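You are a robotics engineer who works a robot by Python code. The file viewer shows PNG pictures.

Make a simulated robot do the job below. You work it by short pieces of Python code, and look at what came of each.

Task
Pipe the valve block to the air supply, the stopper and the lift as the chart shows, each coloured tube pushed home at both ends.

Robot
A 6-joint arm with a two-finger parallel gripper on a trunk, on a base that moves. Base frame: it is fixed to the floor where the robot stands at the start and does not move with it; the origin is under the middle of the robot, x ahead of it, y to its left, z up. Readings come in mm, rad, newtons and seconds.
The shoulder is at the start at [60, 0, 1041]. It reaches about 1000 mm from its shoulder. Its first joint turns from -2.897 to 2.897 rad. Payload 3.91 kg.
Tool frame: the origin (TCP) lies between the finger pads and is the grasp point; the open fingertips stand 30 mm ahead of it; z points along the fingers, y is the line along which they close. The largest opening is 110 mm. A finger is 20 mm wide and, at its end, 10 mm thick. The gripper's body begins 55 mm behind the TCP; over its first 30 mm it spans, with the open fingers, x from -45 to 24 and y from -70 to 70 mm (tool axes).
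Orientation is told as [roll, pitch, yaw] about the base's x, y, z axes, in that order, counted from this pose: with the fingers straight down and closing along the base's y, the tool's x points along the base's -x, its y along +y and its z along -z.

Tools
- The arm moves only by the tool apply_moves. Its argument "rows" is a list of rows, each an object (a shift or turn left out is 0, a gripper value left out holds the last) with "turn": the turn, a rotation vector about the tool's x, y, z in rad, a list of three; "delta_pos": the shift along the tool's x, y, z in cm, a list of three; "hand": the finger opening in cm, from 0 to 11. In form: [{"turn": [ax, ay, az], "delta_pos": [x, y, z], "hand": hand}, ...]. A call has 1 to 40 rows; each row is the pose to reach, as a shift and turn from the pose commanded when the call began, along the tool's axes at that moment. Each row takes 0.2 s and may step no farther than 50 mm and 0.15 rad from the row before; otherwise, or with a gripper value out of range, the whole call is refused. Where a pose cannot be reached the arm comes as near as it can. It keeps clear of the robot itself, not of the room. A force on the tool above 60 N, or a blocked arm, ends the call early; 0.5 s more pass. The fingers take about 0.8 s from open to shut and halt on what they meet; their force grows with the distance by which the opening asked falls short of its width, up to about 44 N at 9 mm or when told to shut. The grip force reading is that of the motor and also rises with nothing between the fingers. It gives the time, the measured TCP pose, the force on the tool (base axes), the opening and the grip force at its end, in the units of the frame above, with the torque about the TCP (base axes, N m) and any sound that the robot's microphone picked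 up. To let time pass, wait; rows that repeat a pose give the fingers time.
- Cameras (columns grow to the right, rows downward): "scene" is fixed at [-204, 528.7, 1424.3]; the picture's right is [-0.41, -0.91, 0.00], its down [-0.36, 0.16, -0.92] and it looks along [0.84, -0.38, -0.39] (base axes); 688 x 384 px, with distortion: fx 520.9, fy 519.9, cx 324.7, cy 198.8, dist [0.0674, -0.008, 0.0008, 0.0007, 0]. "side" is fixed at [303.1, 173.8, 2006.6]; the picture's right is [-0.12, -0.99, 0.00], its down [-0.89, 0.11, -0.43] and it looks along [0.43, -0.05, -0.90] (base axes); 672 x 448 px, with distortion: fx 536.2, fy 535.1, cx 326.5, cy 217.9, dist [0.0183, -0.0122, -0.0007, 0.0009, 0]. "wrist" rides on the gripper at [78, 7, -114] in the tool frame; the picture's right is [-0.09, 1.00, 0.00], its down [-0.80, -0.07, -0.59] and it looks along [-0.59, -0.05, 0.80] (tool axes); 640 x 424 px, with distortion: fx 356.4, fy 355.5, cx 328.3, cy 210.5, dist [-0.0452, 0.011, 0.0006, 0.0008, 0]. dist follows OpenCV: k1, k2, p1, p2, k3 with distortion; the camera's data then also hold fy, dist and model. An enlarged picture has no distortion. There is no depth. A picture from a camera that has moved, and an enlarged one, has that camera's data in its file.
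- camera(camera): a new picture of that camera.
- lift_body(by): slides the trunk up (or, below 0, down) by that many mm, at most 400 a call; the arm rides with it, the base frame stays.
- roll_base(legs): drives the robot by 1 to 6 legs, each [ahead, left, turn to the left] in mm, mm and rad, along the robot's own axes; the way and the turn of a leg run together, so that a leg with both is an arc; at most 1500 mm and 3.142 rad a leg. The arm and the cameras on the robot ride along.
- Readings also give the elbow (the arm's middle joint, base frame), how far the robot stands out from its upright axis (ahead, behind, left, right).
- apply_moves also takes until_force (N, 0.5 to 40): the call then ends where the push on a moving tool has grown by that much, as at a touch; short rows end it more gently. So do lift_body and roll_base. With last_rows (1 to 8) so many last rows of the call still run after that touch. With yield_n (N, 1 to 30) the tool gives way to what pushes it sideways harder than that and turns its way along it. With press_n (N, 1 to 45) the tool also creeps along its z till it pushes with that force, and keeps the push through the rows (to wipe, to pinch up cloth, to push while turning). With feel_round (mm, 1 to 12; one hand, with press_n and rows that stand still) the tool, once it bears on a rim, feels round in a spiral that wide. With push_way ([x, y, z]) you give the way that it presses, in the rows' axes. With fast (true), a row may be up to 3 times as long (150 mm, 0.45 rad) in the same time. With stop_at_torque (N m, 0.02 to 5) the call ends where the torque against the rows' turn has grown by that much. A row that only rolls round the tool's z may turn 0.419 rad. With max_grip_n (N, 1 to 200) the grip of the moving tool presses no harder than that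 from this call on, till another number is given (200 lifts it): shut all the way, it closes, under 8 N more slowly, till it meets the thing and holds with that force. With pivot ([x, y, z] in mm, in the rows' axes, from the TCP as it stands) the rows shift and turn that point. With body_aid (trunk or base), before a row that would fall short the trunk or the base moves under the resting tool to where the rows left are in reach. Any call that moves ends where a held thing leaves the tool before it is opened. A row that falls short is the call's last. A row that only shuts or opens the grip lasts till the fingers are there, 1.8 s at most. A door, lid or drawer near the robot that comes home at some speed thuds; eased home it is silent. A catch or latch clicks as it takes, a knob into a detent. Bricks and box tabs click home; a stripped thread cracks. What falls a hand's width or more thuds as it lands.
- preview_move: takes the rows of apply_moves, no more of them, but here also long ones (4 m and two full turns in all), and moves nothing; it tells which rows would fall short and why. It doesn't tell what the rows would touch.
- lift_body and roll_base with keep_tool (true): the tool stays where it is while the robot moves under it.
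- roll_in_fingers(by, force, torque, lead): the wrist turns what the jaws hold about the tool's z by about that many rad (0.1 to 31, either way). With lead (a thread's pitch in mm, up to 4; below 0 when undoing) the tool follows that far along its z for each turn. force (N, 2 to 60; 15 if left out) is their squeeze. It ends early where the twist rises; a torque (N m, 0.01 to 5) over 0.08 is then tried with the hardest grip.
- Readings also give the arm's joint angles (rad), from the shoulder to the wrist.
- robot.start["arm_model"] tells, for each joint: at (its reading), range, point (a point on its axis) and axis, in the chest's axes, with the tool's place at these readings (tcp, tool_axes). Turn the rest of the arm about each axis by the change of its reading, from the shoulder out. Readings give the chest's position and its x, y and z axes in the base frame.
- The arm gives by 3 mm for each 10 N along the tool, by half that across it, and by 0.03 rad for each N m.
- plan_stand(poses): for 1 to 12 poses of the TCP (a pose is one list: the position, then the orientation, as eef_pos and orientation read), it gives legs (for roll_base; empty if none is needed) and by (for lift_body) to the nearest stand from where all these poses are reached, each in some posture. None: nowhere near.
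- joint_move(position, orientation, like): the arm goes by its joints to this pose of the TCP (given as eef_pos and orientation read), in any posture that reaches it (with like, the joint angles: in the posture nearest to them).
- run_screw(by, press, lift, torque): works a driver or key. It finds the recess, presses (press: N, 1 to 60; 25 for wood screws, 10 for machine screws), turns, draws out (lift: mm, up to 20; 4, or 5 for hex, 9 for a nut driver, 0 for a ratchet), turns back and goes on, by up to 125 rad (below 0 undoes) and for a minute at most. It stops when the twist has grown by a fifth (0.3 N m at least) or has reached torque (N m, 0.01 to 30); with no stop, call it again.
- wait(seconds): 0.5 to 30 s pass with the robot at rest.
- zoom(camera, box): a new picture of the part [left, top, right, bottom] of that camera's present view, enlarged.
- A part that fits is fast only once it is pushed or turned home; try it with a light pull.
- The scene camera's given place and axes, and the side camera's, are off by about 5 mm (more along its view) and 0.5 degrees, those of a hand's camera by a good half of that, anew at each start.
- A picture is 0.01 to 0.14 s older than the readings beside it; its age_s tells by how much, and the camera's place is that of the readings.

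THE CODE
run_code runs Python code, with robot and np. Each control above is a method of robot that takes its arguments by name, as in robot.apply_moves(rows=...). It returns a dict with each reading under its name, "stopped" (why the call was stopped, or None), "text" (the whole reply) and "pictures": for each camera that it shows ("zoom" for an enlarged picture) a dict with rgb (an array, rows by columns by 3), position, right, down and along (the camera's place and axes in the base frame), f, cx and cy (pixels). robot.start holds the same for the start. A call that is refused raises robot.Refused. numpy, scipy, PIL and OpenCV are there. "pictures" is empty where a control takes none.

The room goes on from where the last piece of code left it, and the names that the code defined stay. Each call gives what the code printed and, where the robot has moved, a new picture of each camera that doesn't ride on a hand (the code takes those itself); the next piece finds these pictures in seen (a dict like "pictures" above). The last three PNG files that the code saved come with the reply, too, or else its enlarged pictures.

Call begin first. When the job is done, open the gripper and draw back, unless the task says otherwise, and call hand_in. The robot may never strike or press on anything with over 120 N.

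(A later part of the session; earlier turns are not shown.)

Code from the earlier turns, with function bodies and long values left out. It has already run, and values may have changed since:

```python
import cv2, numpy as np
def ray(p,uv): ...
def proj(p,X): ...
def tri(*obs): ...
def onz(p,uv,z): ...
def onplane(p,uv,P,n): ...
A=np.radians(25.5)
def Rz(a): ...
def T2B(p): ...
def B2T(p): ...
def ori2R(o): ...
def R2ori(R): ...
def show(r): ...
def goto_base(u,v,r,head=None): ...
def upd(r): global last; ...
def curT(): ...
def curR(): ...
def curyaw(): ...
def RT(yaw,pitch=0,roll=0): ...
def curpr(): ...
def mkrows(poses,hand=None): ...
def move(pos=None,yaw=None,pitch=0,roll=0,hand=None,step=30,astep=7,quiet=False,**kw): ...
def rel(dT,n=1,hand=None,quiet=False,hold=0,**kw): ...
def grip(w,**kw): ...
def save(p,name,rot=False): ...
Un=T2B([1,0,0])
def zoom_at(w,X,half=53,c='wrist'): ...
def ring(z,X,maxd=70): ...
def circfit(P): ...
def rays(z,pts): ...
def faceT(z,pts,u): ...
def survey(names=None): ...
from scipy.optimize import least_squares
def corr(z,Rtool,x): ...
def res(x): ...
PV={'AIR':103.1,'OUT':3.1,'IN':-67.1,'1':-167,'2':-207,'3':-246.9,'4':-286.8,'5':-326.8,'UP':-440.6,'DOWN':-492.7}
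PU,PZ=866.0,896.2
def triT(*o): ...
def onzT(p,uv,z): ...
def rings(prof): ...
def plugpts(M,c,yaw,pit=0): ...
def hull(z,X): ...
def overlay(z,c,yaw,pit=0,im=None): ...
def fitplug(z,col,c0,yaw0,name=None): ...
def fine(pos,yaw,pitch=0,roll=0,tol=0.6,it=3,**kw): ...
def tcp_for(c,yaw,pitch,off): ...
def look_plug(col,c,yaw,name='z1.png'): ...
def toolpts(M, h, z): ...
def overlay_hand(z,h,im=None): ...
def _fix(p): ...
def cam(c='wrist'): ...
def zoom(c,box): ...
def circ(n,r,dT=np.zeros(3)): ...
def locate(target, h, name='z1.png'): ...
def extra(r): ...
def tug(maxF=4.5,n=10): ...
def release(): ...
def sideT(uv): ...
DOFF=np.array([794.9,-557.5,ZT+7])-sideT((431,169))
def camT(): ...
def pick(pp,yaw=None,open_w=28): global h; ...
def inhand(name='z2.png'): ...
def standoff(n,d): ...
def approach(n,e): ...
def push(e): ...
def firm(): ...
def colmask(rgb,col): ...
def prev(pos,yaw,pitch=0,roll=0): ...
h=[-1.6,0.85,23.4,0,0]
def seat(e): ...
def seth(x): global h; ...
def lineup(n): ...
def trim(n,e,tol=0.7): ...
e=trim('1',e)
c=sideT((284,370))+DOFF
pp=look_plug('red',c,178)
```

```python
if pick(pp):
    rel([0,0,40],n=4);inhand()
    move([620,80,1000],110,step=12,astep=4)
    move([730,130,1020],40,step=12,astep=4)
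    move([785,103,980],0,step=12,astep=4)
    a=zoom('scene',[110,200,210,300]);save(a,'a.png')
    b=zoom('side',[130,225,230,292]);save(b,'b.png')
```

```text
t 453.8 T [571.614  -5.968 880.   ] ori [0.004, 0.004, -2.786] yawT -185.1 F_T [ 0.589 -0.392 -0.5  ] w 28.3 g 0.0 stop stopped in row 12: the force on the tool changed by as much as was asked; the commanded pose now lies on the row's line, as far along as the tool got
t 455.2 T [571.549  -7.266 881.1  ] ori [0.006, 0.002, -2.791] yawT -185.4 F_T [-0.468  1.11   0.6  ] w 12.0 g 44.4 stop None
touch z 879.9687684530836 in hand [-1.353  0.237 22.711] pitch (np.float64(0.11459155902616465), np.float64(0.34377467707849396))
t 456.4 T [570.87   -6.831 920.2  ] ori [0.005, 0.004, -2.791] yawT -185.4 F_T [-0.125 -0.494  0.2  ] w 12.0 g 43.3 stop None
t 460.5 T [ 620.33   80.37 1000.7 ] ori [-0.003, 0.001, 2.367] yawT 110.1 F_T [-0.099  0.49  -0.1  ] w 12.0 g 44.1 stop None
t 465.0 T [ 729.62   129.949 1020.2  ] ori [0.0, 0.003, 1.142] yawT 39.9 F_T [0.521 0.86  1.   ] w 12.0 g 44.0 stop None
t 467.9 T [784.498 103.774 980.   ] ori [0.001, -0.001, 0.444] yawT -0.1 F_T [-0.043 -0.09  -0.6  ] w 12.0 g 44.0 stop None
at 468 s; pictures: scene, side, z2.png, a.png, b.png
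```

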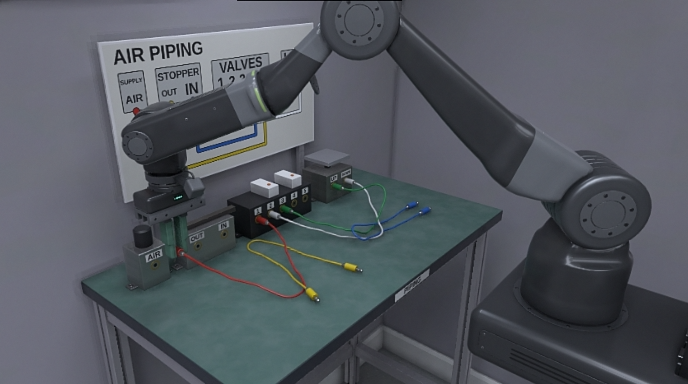

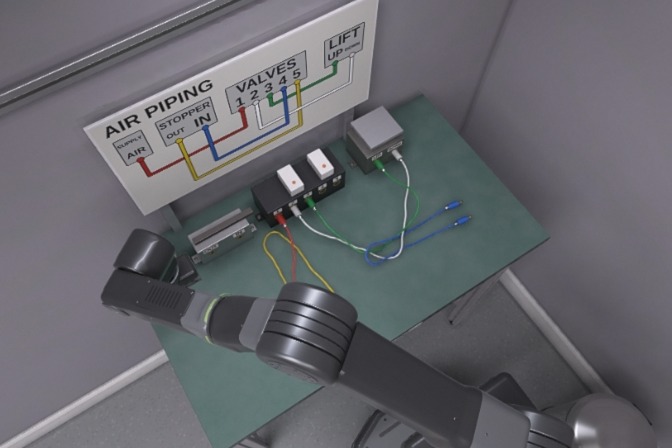

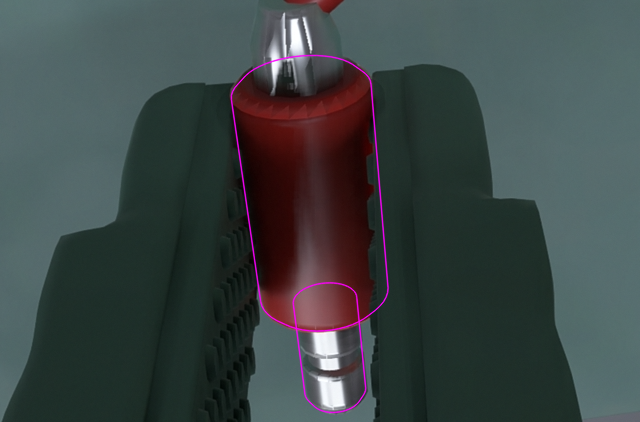

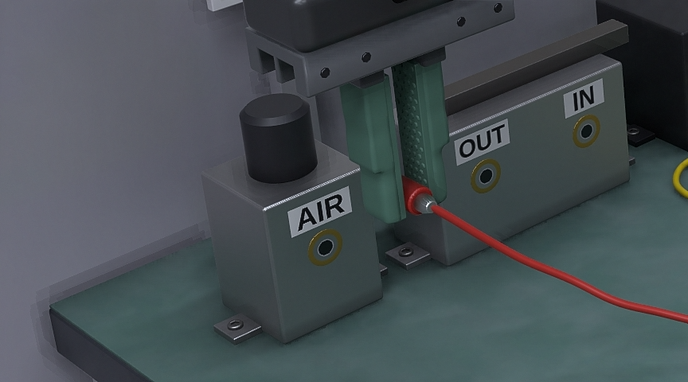

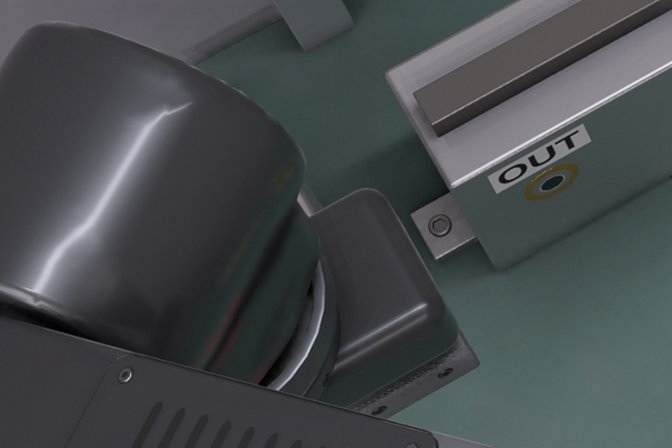

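```python
Vn=T2B([0,1,0])
pA=B2T(onplane(a,(325,247),T2B([PU,0,0]),Un));pK=B2T(onplane(a,(275,109),T2B(pA),Vn));print(pA,pK,'knob top',pK-pA+[PU,PV['AIR'],895.2])
seth(-1.3)
e=lineup('AIR')
save(zoom('scene',[110,200,210,300]),'b.png')
```

```text
[866.     97.299 904.997] [894.581  97.299 974.397] knob top [894.581 103.1   964.6  ]
t 470.5 T [818.242 102.747 943.   ] ori [-0.001, 0.001, 0.447] yawT 0.1 F_T [-0.989  0.25  -0.5  ] w 12.0 g 44.2 stop None
t 472.3 T [827.124 101.391 918.2  ] ori [-0.001, 0.001, 0.447] yawT 0.1 F_T [-0.267 -0.094  0.4  ] w 12.0 g 44.1 stop None
rings ['OUT'] d [ 4.699 -2.537 -3.702] [ 4.873 -2.725 -3.871] n 61 tip->hole [17.526 -2.991 -4.28 ] tool ori [0.043 0.02  0.077]
at 472 s; pictures: scene, side, a.png, b.png
```

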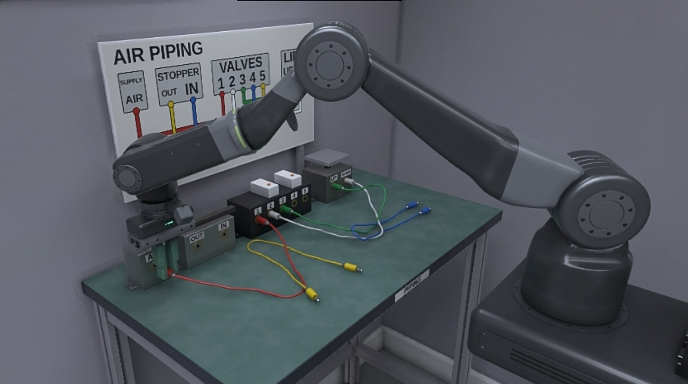

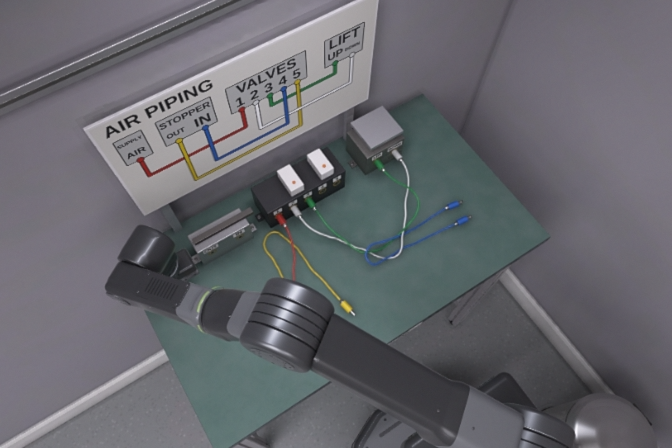

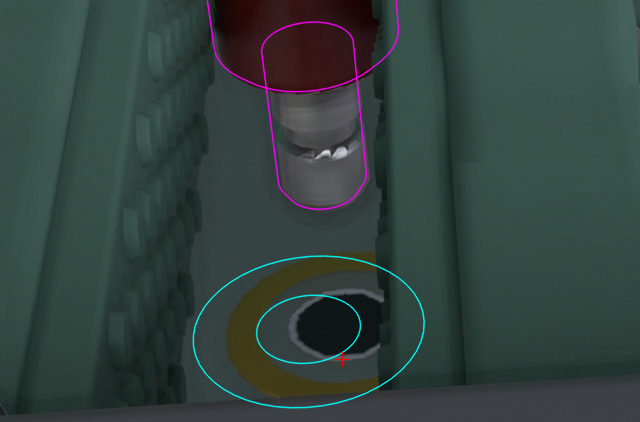

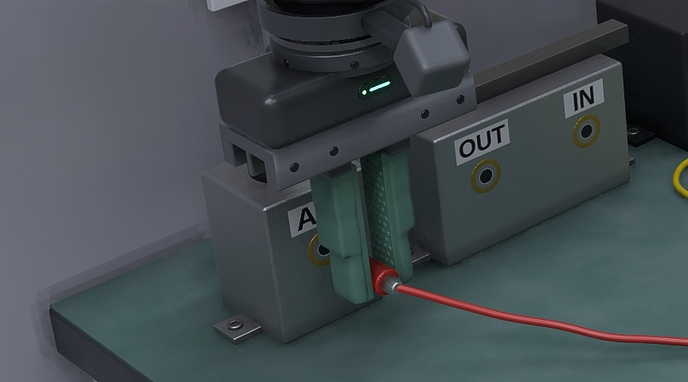

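```python
def locate(target,h,name='z1.png'):
    w=cam();data=[]
    for n in PV:
        X=T2B([PU,PV[n],PZ]);u,v=proj(w,X)[0]
        if n==target or not(25<u<615 and 15<v<250) or abs(PV[n]-PV[target])>150: continue
        z=zoom_at(w,X);b=ring(z,X,60)
        if b is not None: data.append((n,z,b[2][::3]))
    X=T2B([PU,PV[target],PZ]);u,v=proj(w,X)[0]
    z=zoom('wrist',[270,min(v,240)-52,376,min(v,240)+18])
    hsv=cv2.cvtColor(cv2.GaussianBlur(z['rgb'],(0,0),1.0),cv2.COLOR_RGB2HSV)
    m=((hsv[...,0]>14)&(hsv[...,0]<36)&(hsv[...,1]>85)&(hsv[...,2]>45)).astype(np.uint8)
    cs=cv2.findContours(m,cv2.RETR_LIST,cv2.CHAIN_APPROX_NONE)[0]
    pts=np.vstack([c[:,0,:] for c in cs if len(c)>60]).astype(float)
    def rr(z,n,p,d):
        P=faceT(z,p,PU+d[0]);return np.hypot(P[:,1]-PV[n]-d[1],P[:,2]-PZ-d[2])
    # coarse search on the target ring (outer edge 10, inner edge about 7.4)
    P=faceT(z,pts,PU+0.8);best=None
    for dy in np.arange(-3,3.01,0.25):
        for dz in np.arange(-3,3.01,0.25):
            q=np.hypot(P[:,1]-PV[target]-dy,P[:,2]-PZ-dz);sc=np.sum(abs(q-10)<0.3)+np.sum(abs(q-7.3)<0.3)
            if best is None or sc>best[0]: best=(sc,dy,dz)
    d=np.array([0.8,best[1],best[2]]);d1=d.copy();d0=np.array([0.8,0.3,0.4])
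    for tol in (0.7,0.5,0.4):
        sel=pts[abs(rr(z,target,pts,d)-10)<tol]
        d=least_squares(lambda d:np.concatenate([(rr(z_,n,p,d)-10)*0.4 for n,z_,p in data]+[rr(z,target,sel,d)-10]+[(d-d0)*0.1]*60),d,loss='soft_l1',f_scale=0.15).x
    im=overlay_hand(z,h)
    for r_ in (10,4.5): cv2.polylines(im,[np.round(proj(z,circ(target,r_,d))*16).astype(np.int32)],True,(0,255,255),1,cv2.LINE_AA,4)
    tip=B2T(toolpts(np.array([[27.,0,0]]),h,z)[0]);hole=np.array([PU,PV[target],PZ])+d
    q=proj(z,T2B([hole[0],tip[1],tip[2]]))[0];cv2.drawMarker(im,(int(round(q[0])),int(round(q[1]))),(255,0,0),cv2.MARKER_CROSS,14,1)
    save(im,name)
    print('rings',[x[0] for x in data],'d',d1,d,'n',len(sel),'tip->hole',hole-tip,'tool ori',np.degrees(R2ori(z['R'])-[0,0,A]))
    return hole-tip
e=locate('AIR',h,'a.png')
if np.hypot(e[1],e[2])<2.5:
    e=approach('AIR',e);e=trim('AIR',e)
```

```text
rings ['OUT'] d [0.8  0.75 1.  ] [1.217 0.848 0.623] n 250 tip->hole [13.871  0.582  0.215] tool ori [0.043 0.02  0.077]
rings ['OUT'] d [ 0.8   0.5  -1.25] [-0.334  0.816  0.345] n 310 tip->hole [ 4.186 -0.532 -0.386] tool ori [ 0.031 -0.154  0.091]
at 474 s; pictures: scene, side, a.png, z1.png
```

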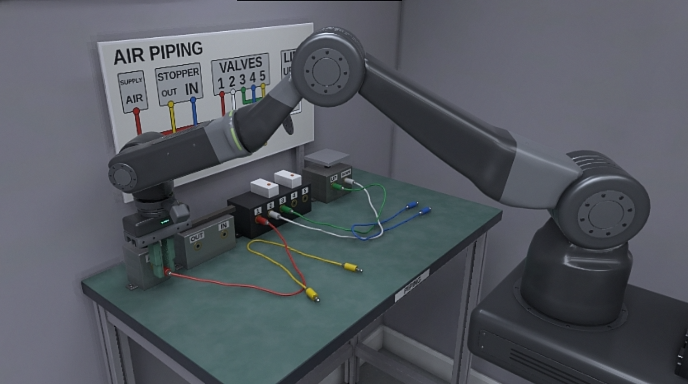

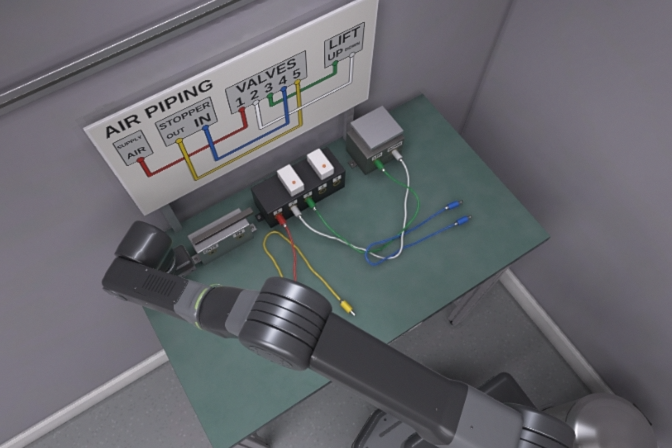

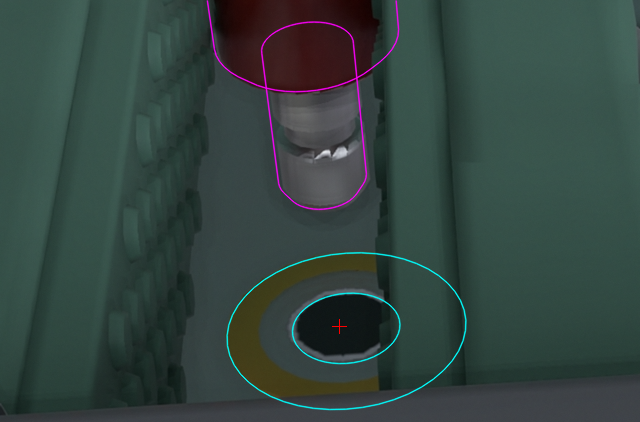

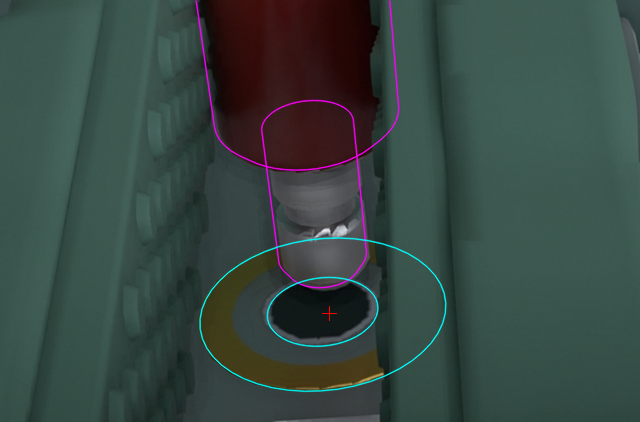

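```python
ok=seat(e*np.array([1,0.7,0.3]))
if ok:
    move([760,60,1020],0)
    move([640,-330,1150],0)
    save(zoom('side',[130,190,380,356]),'a.png')
    save(zoom('scene',[120,190,400,345]),'b.png')
```

```text
0 -1.0 [838.02  102.878 920.008] [-0.148 -0.24   0.19 ] [ 0.013  0.027 -0.03 ] None []
1 1.0 [840.252 102.318 919.369] [ 0.225 -0.528 -0.1  ] [-0.009  0.004 -0.01 ] None []
2 3.0 [843.417 103.234 918.006] [-1.383 -1.39  -0.68 ] [-0.024  0.067 -0.06 ] None []
3 5.0 [843.653 101.919 918.191] [-2.984 -1.679 -2.27 ] [-0.052  0.124 -0.03 ] None []
4 7.0 [845.909 101.964 919.081] [-3.959 -2.4   -2.13 ] [-0.065  0.12  -0.05 ] None []
5 9.0 [846.949 102.251 917.569] [-3.407 -2.939 -2.17 ] [-0.042  0.12  -0.08 ] None []
6 11.0 [847.298 101.316 917.687] [-6.592 -2.44  -2.03 ] [-0.062  0.196 -0.03 ] None []
7 13.0 [849.321 102.555 918.683] [-9.623 -3.775 -1.14 ] [-0.045  0.254 -0.06 ] None []
8 15.0 [850.427 102.921 919.082] [-12.556  -2.398  -0.83 ] [-0.059  0.272 -0.01 ] None []
9 17.0 [853.012 102.176 917.885] [-8.71  -1.396 -0.82 ] [-0.044  0.209 -0.03 ] None ['heard: snap']
10 19.0 [853.94  101.913 917.858] [-12.869  -3.102  -0.35 ] [-0.063  0.24  -0.05 ] None []
 firm [854.631 101.866 918.33 ] [-15.815  -3.215   0.01 ] []
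 tug 0 [854.664 101.749 918.33 ] [-14.229  -1.401  -0.22 ] []
 tug 1 [853.725 101.861 918.425] [-10.805  -1.028   1.13 ] []
 tug 2 [853.716 101.875 918.321] [-9.62  -2.491  1.08 ] []
 tug 3 [854.65  101.603 918.751] [-6.351 -0.771 -1.18 ] []
 tug 4 [854.837 102.359 918.543] [-3.405 -0.636 -0.14 ] []
 tug 5 [854.812 102.327 918.405] [ 1.547  0.525 -2.63 ] []
 tug 6 [852.68  101.716 917.955] [ 5.563  1.535 -3.79 ] []
t 493.3 T [854.073 102.608 917.4  ] ori [0.004, 0.003, 0.448] yawT 0.2 F_T [-2.39   1.029 -1.9  ] w 12.0 g 44.1 stop None
t 494.4 T [854.576 102.035 919.2  ] ori [0.002, 0.003, 0.448] yawT 0.2 F_T [-0.322  0.486 -0.4  ] w 25.3 g 0.0 stop None
t 496.1 T [845.276 101.818 966.8  ] ori [0.002, 0.003, 0.448] yawT 0.2 F_T [ 0.176  0.137 -0.2  ] w 25.3 g 0.0 stop None
t 497.6 T [ 761.257   59.463 1020.4  ] ori [0.004, 0.003, 0.448] yawT 0.2 F_T [ 0.365 -0.396  0.2  ] w 25.3 g 0.0 stop None
t 502.1 T [ 635.377 -329.65  1151.4  ] ori [0.003, -0.005, 0.438] yawT -0.4 F_T [0.224 0.004 0.   ] w 25.3 g 0.1 stop None
at 502 s; pictures: scene, side, w.png, a.png, b.png
```

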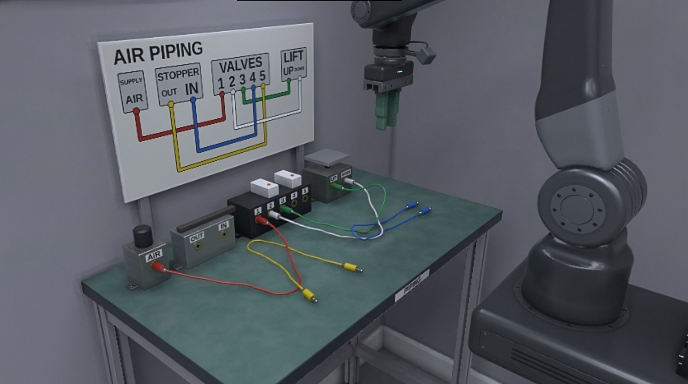

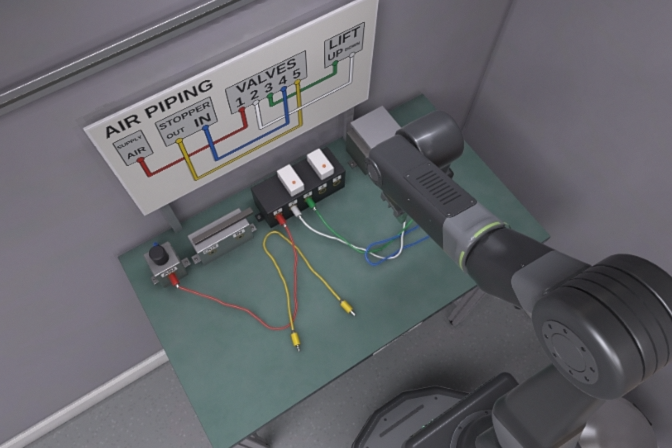

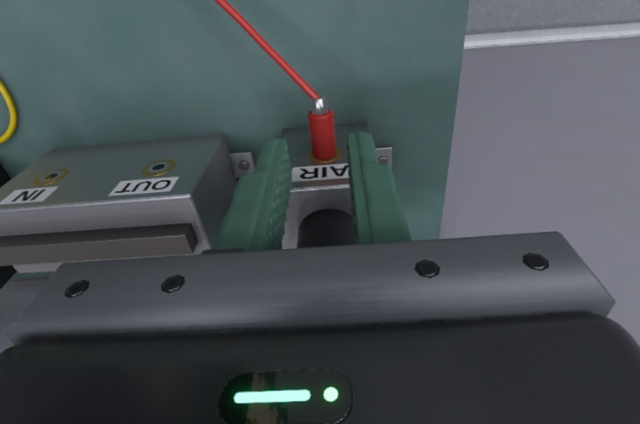

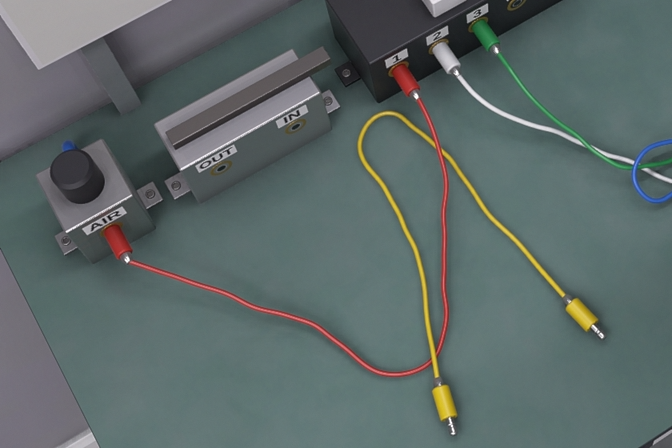

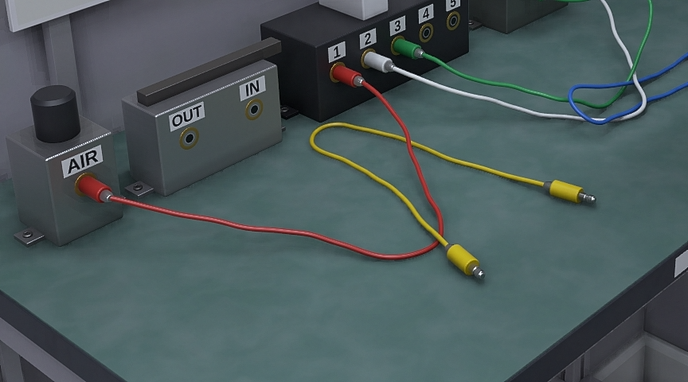

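```python
c=sideT((296,340))+DOFF;print(c)
move([c[0]+20,c[1],1010],165,step=30)
move([c[0],c[1],935],165,hand=28)
pp=look_plug('yellow',c,165)
save(zoom('scene',[275,270,345,315]),'a.png')
```

```text
[610.028 -54.66  857.3  ]
t 508.3 T [ 629.994  -54.532 1009.3  ] ori [0.006, 0.0, -2.958] yawT -195.0 F_T [-0.176 -0.137  0.9  ] w 25.3 g 0.0 stop None
t 509.3 T [610.488 -54.313 933.5  ] ori [0.001, 0.004, -2.957] yawT -194.9 F_T [0.031 0.761 0.8  ] w 28.0 g 0.1 stop None
yellow u 606.2 v -57.7 yaw 165.8 shrink 0.09 med 0.13
at 509 s; pictures: scene, side, w.png, z1.png, a.png
```

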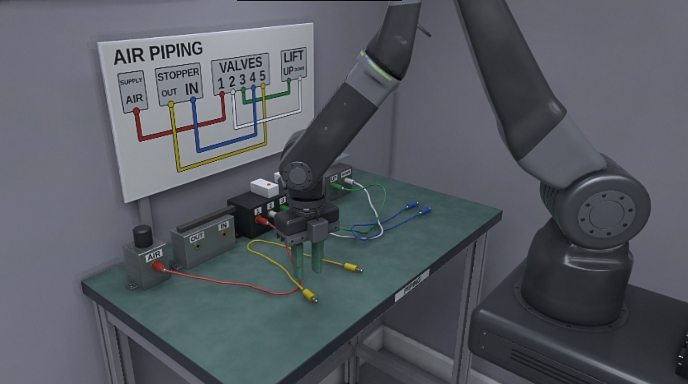

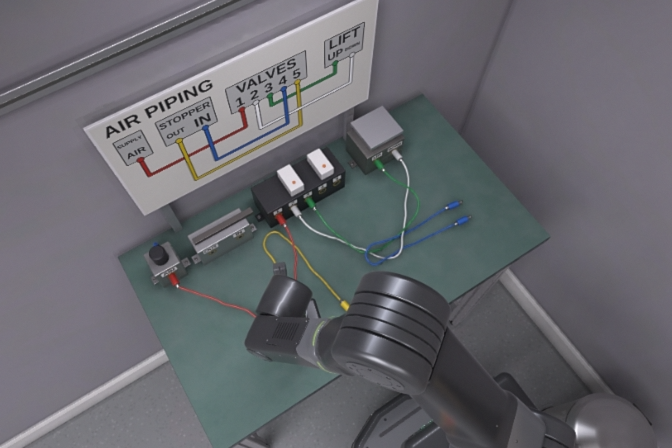

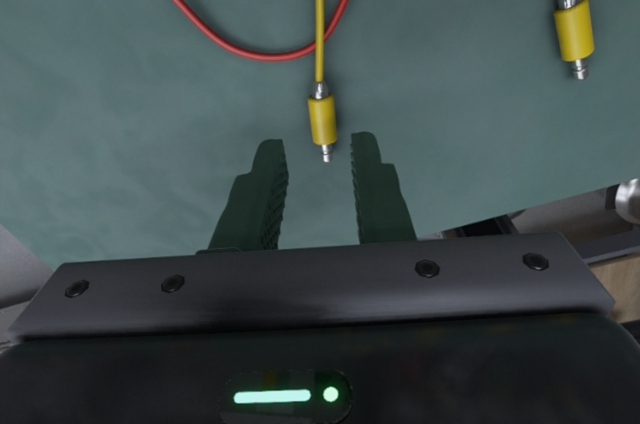

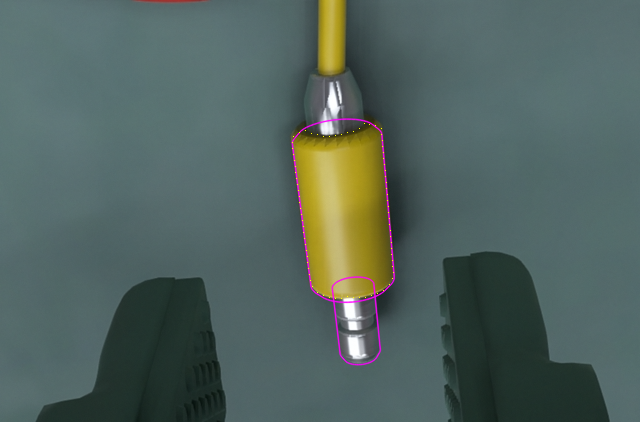

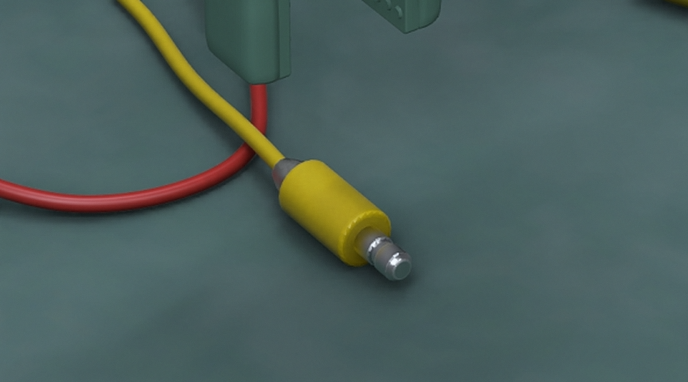

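```python
SB=[120,180,400,345]
if pick(pp):
    rel([0,0,40],n=4);inhand()
    move([630,110,975],105,step=12,astep=4)
    move([720,170,985],50,step=12,astep=4)
    save(zoom('scene',SB),'a.png')
    move([775,100,975],10,step=12,astep=4)
    move([795,3,965],0,step=10,astep=4)
    save(zoom('scene',SB),'b.png')
```

```text
t 515.1 T [608.518 -56.586 879.   ] ori [-0.001, -0.003, -2.95] yawT -194.5 F_T [ 0.408 -0.306  0.6  ] w 28.0 g 0.0 stop stopped in row 9: the force on the tool changed by as much as was asked; the commanded pose now lies on the row's line, as far along as the tool got
t 516.8 T [608.913 -56.221 879.4  ] ori [-0.001, -0.005, -2.941] yawT -194.0 F_T [-0.022 -1.208 -0.1  ] w 12.2 g 43.7 stop None
touch z 879.3888412671664 in hand [-2.341  1.033 24.319] pitch (np.float64(-0.2864788975654116), np.float64(-0.057295779513082325))
t 518.0 T [608.659 -56.986 921.5  ] ori [-0.001, -0.004, -2.939] yawT -193.9 F_T [0.71  0.326 0.4  ] w 12.2 g 44.0 stop None
t 522.1 T [631.273 110.05  975.1  ] ori [-0.003, 0.005, 2.278] yawT 105.0 F_T [-0.219 -0.228 -0.6  ] w 12.2 g 44.0 stop None
t 525.6 T [718.403 170.31  984.4  ] ori [0.01, -0.002, 1.316] yawT 49.9 F_T [-0.103  0.714  0.2  ] w 12.2 g 44.5 stop None
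t 528.5 T [776.309  99.149 976.   ] ori [-0.004, -0.003, 0.614] yawT 9.7 F_T [ 0.318 -0.262 -0.4  ] w 12.2 g 43.6 stop None
t 531.3 T [795.393   3.739 964.3  ] ori [-0.001, 0.0, 0.451] yawT 0.3 F_T [0.753 0.417 0.   ] w 12.2 g 43.9 stop None
at 531 s; pictures: scene, side, z2.png, a.png, b.png
```

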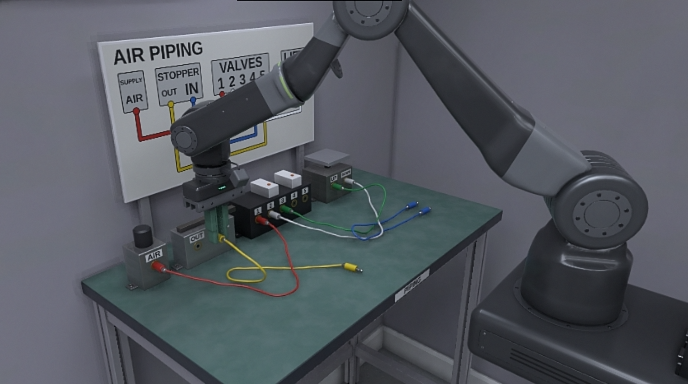

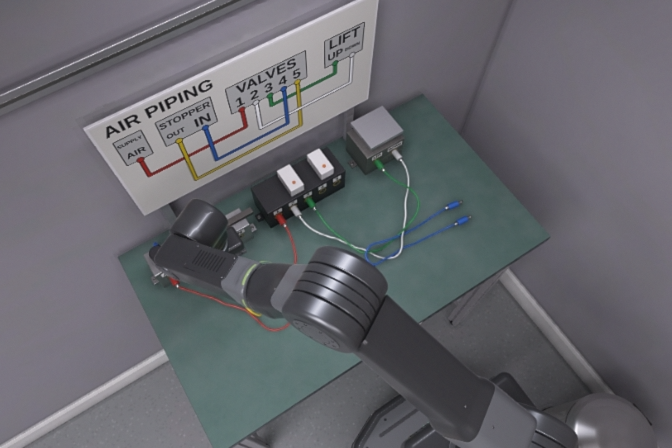

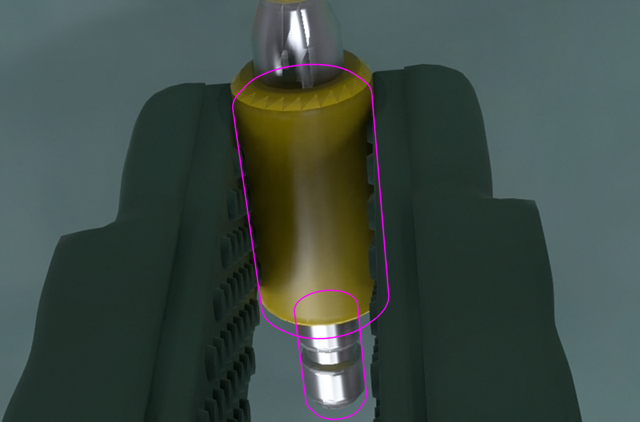

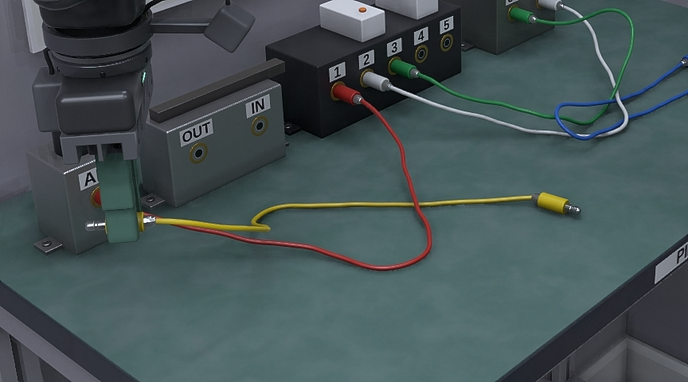

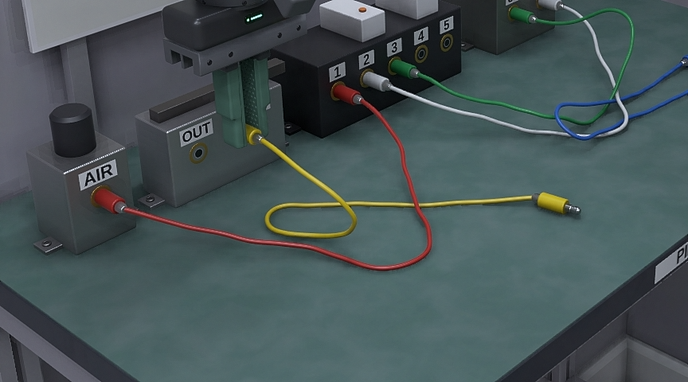

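```python
seth(-0.5)
move([770,30,1130],0,step=12)
save(zoom('scene',SB),'a.png')
move([660,0,1090],0,step=12)
move([660,60,1010],0,step=10)
save(zoom('scene',SB),'b.png')
move([740,40,965],0,step=10)
move([795,3,960],0,step=10)
save(zoom('scene',SB),'c.png')
```

```text
t 535.0 T [ 769.957   29.388 1130.6  ] ori [-0.001, -0.001, 0.442] yawT -0.2 F_T [-0.4   -0.142  0.3  ] w 12.2 g 43.9 stop None
t 538.0 T [ 660.431    2.08  1089.1  ] ori [-0.001, -0.001, 0.444] yawT -0.1 F_T [-0.443 -0.232  0.3  ] w 12.2 g 44.6 stop None
t 540.7 T [ 657.788   57.629 1010.5  ] ori [0.006, 0.0, 0.444] yawT -0.1 F_T [-0.086 -0.181  0.5  ] w 12.2 g 44.0 stop None
t 543.5 T [741.645  41.341 964.4  ] ori [0.0, -0.001, 0.444] yawT -0.1 F_T [-0.4   -0.142  0.1  ] w 12.2 g 44.1 stop None
t 545.9 T [794.252   2.51  960.5  ] ori [-0.001, 0.001, 0.45] yawT 0.3 F_T [ 0.254  0.765 -0.4  ] w 12.2 g 44.1 stop None
at 546 s; pictures: scene, side, a.png, b.png, c.png
```

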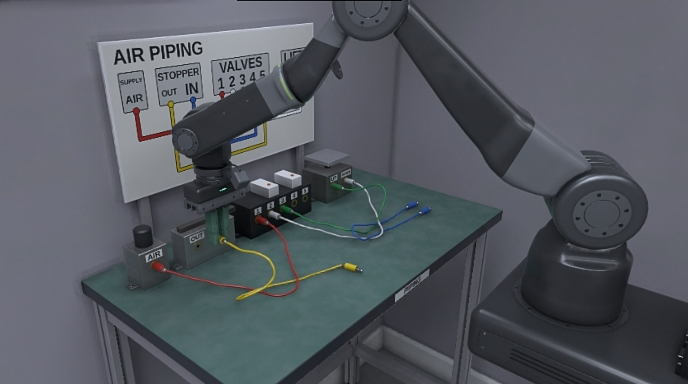

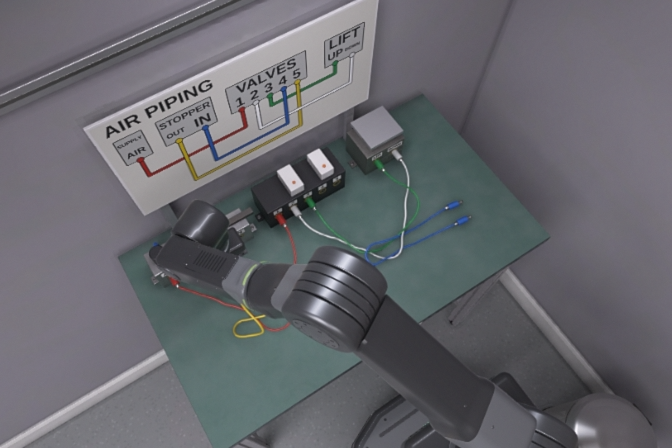

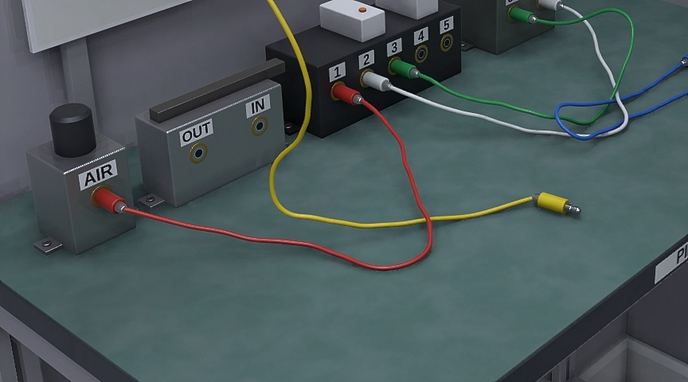

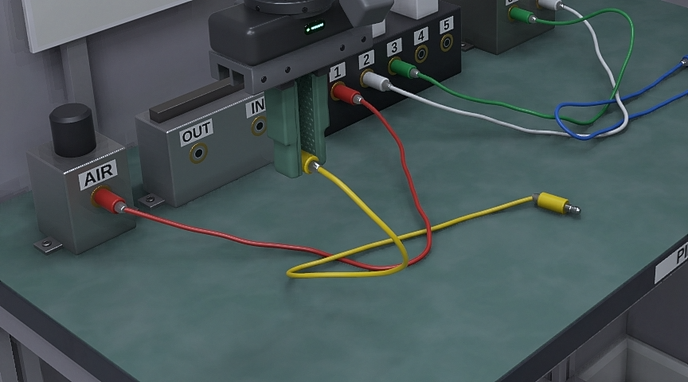

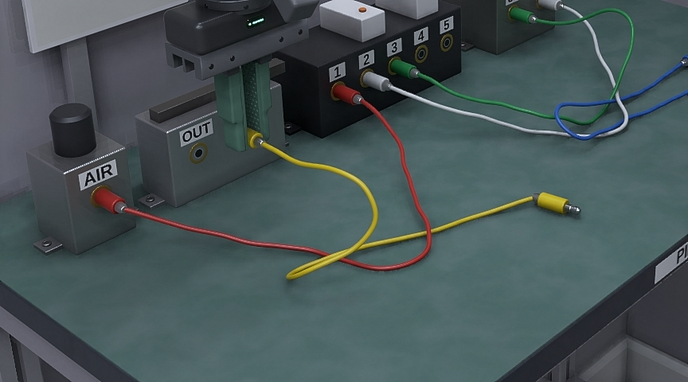

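```python
e=lineup('OUT')
if e is not None: e=trim('OUT',e)
```

```text
t 547.4 T [817.163   1.997 943.4  ] ori [-0.001, 0.002, 0.443] yawT -0.1 F_T [-0.129 -0.271  0.   ] w 12.2 g 44.5 stop None
t 549.1 T [828.045   1.349 920.2  ] ori [-0.001, 0.002, 0.441] yawT -0.2 F_T [-0.499  0.349  0.2  ] w 12.2 g 44.3 stop None
rings ['IN'] d [ 0.8   0.75 -0.75] [ 0.595  0.943 -0.278] n 330 tip->hole [12.496  1.643 -0.273] tool ori [ 0.017  0.084 -0.182]
rings ['IN'] d [ 0.8   0.25 -0.25] [ 1.17   0.233 -0.41 ] n 316 tip->hole [ 4.086 -0.648 -0.267] tool ori [-0.12   0.167 -0.138]
rings ['IN'] d [ 0.8 -0.5 -1. ] [ 0.338 -0.154 -0.307] n 305 tip->hole [ 3.598 -0.354 -0.462] tool ori [-0.12   0.168 -0.115]
at 551 s; pictures: scene, side, a.png, z1.png
```

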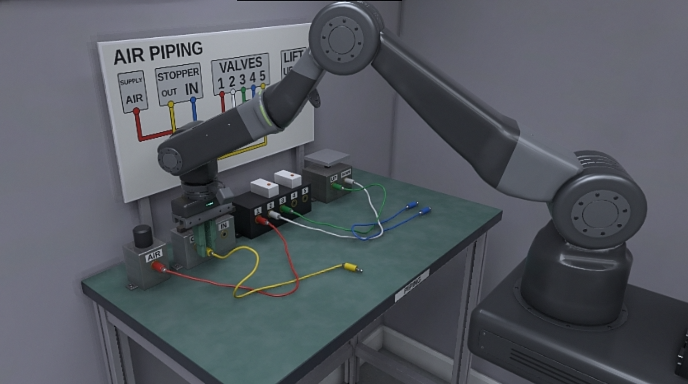

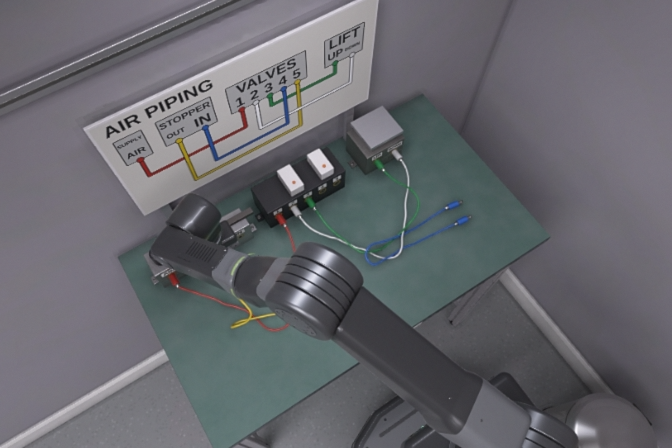

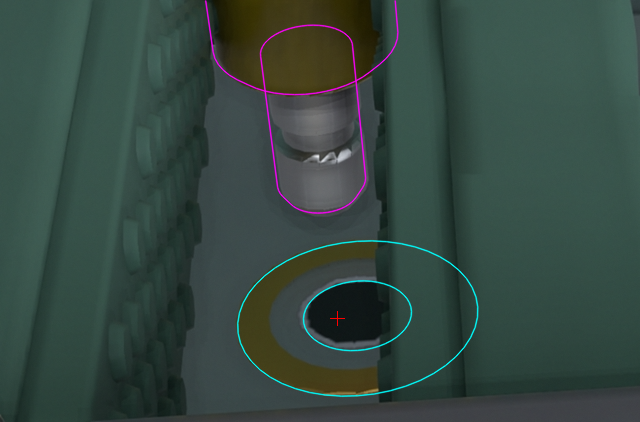

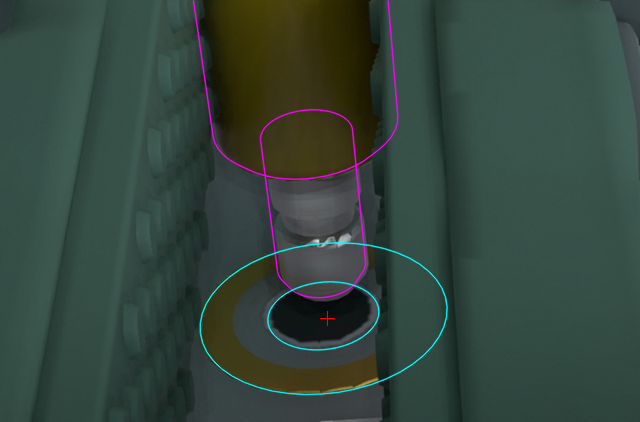

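```python
ok=seat(e*np.array([1,0.8,0.3]))
if ok:
    move([780,0,1030],0)
    move([640,-330,1100],-60)
    save(zoom('side',[130,190,380,356]),'a.png')
    save(zoom('scene',[120,190,400,345]),'b.png')
```

```text
0 -1.0 [840.394   1.691 917.038] [-0.093 -0.033  0.02 ] [ 0.018 -0.009  0.   ] None []
1 1.0 [841.517   1.407 917.743] [-0.545 -0.261 -0.5  ] [ 0.018 -0.009  0.01 ] None []
2 3.0 [841.813   1.358 918.719] [-1.092 -0.942  1.41 ] [ 0.027 -0.013 -0.01 ] None []
3 5.0 [842.013   2.337 918.218] [-2.837 -1.162  1.27 ] [-0.014  0.018 -0.01 ] None []
4 7.0 [845.122   2.126 919.514] [-2.477 -2.22   0.52 ] [-0.055  0.071 -0.02 ] None []
5 9.0 [847.718   1.44  919.521] [-4.438 -0.941  0.62 ] [-0.019  0.076 -0.05 ] None []
6 11.0 [849.225   2.558 919.766] [-7.322 -0.995  1.15 ] [ 0.001  0.166 -0.02 ] None []
7 13.0 [849.831   2.78  918.914] [-10.679  -1.809   1.92 ] [-0.041  0.263 -0.02 ] None []
8 15.0 [853.409   2.427 918.227] [-9.222 -1.961  1.35 ] [-0.027  0.223 -0.04 ] None ['heard: snap']
9 17.0 [853.625   2.999 919.003] [-9.215 -1.178  2.11 ] [-0.03   0.192 -0.02 ] None []
10 19.0 [854.499   2.631 918.713] [-14.183  -2.464   2.43 ] [-0.031  0.236 -0.02 ] None []
 firm [854.503   2.547 918.719] [-15.553  -1.157   2.44 ] []
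 tug 0 [854.53    2.532 918.738] [-14.464  -2.009   2.19 ] []
 tug 1 [854.537   2.58  918.65 ] [-11.338  -2.447   1.8  ] []
 tug 2 [854.126   2.329 918.039] [-9.212 -1.544  2.13 ] []
 tug 3 [854.098   2.439 918.017] [-7.741 -2.269  2.   ] []
 tug 4 [853.877   2.33  918.627] [-5.112 -1.728  1.38 ] []
 tug 5 [853.48    3.313 917.481] [-1.549 -1.344  0.27 ] []
 tug 6 [853.077   2.393 919.124] [ 1.876  0.124 -0.91 ] []
 tug 7 [853.007   2.392 919.069] [ 3.915  0.171 -0.32 ] []
 tug 8 [854.12    1.497 918.295] [ 7.594 -0.409 -0.83 ] []
t 571.2 T [855.793   2.849 917.9  ] ori [-0.002, 0.002, 0.442] yawT -0.2 F_T [ 0.954 -0.787  1.1  ] w 12.2 g 43.9 stop None
t 572.2 T [856.189   3.214 917.8  ] ori [-0.003, 0.002, 0.442] yawT -0.2 F_T [-0.671 -0.012  0.5  ] w 24.9 g 0.1 stop None
t 574.0 T [844.49    2.147 968.8  ] ori [-0.003, 0.002, 0.442] yawT -0.2 F_T [-0.417  0.753  0.   ] w 24.9 g 0.0 stop None
t 575.0 T [ 781.022   -0.375 1030.4  ] ori [-0.003, 0.0, 0.442] yawT -0.2 F_T [-0.494  0.125  0.1  ] w 24.9 g 0.1 stop None
t 579.2 T [ 639.264 -329.399 1097.4  ] ori [0.005, 0.005, -0.592] yawT -59.4 F_T [0.49  0.099 0.1  ] w 24.9 g 0.1 stop None
at 579 s; pictures: scene, side, w.png, a.png, b.png
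```

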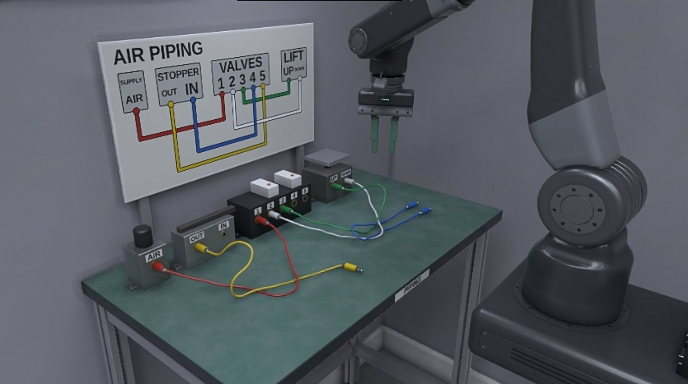

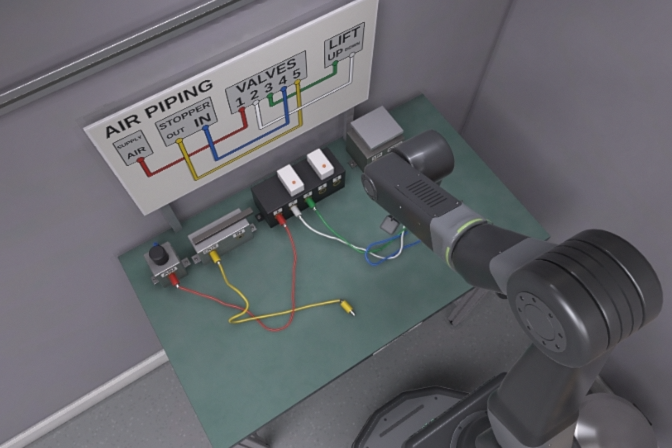

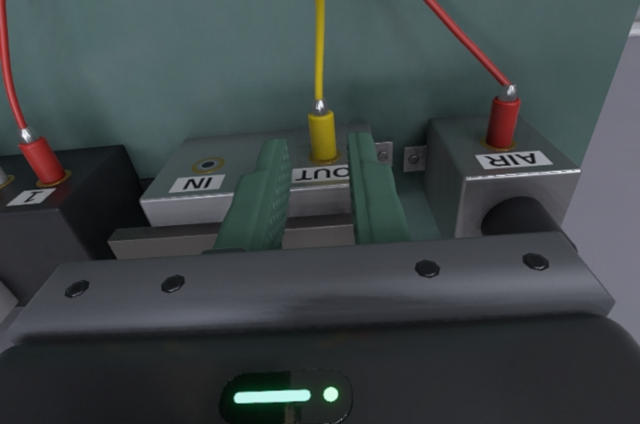

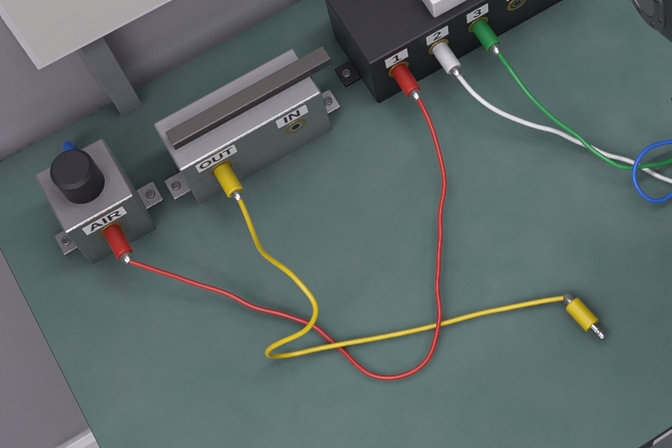

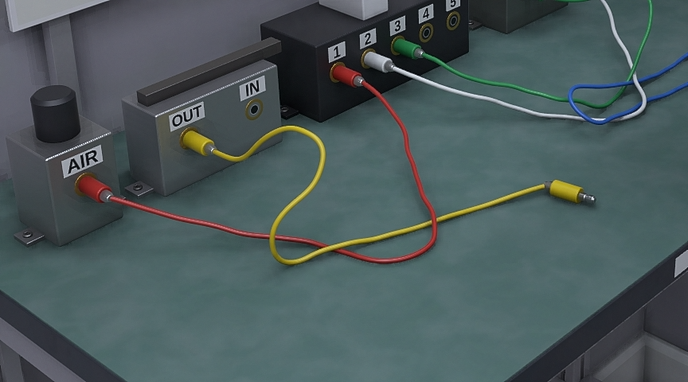

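```python
c=sideT((348,307))+DOFF;print(c)
move([c[0],c[1],1000],10,step=30)
move([c[0],c[1],935],10,hand=28)
pp=look_plug('yellow',c,10)
```

```text
[ 610.934 -188.838  857.3  ]
t 582.6 T [ 612.293 -189.898  998.8  ] ori [-0.006, 0.005, 0.613] yawT 9.6 F_T [ 0.568  0.726 -0.2  ] w 24.9 g 0.0 stop None
t 583.6 T [ 611.68  -188.165  935.6  ] ori [0.004, -0.01, 0.621] yawT 10.1 F_T [ 0.804  0.06  -0.1  ] w 28.1 g 0.1 stop None
yellow u 610.8 v -188.2 yaw 9.3 shrink 0.11 med 0.13
at 584 s; pictures: scene, side, w.png, z1.png
```

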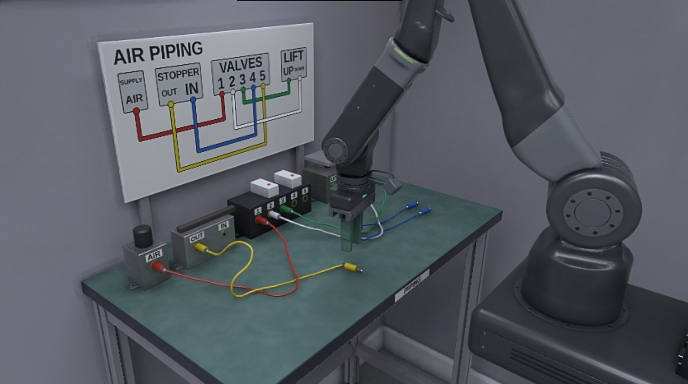

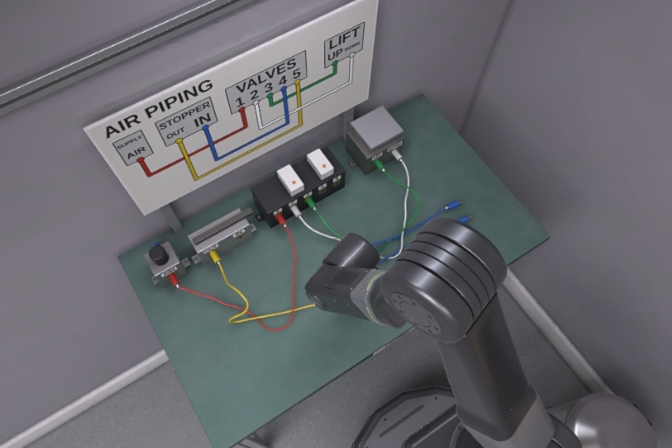

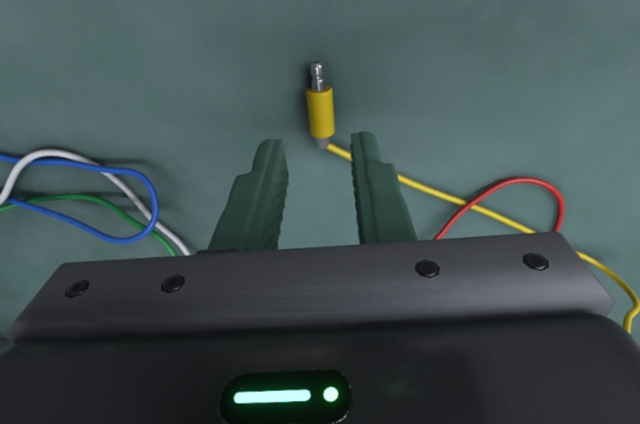

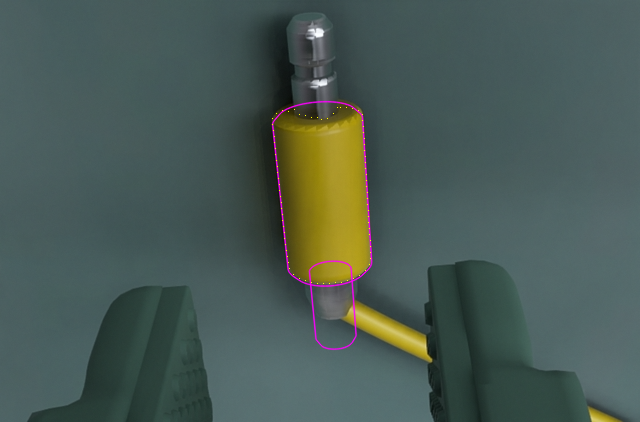

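```python
SB=[170,190,450,345]
if pick(pp):
    rel([0,0,15],n=2)
    move([590,-280,900],60,step=10,astep=4)
    save(zoom('scene',SB),'a.png')
    move([572,-350,900],62,step=8,astep=4,until_force=4)
    save(zoom('scene',SB),'b.png');save(cam(),'w.png')
```

```text
t 589.5 T [ 609.967 -189.896  879.6  ] ori [0.001, 0.004, 0.605] yawT 9.2 F_T [ 0.907 -0.654  1.2  ] w 28.4 g 0.6 stop stopped in row 10: the force on the tool changed by as much as was asked; the commanded pose now lies on the row's line, as far along as the tool got
t 591.0 T [ 608.72  -190.188  880.5  ] ori [0.001, 0.006, 0.605] yawT 9.2 F_T [ 0.267  0.094 -0.1  ] w 12.3 g 44.2 stop None
touch z 879.7733989054915 in hand [-1.552  2.171 23.448] pitch (np.float64(0.34377467707849396), np.float64(0.057295779513082325))
t 591.8 T [ 609.249 -189.776  895.9  ] ori [0.001, 0.006, 0.605] yawT 9.2 F_T [ 0.082  0.404 -1.   ] w 12.3 g 43.2 stop None
t 595.2 T [ 592.235 -280.266  899.7  ] ori [0.005, 0.001, 1.497] yawT 60.3 F_T [-0.589  0.392  0.3  ] w 12.3 g 43.9 stop None
t 598.8 T [ 570.207 -351.302  899.9  ] ori [-0.001, 0.006, 1.523] yawT 61.8 F_T [ 0.285  1.526 -0.5  ] w 12.3 g 43.8 stop None
at 599 s; pictures: scene, side, a.png, b.png, w.png
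```

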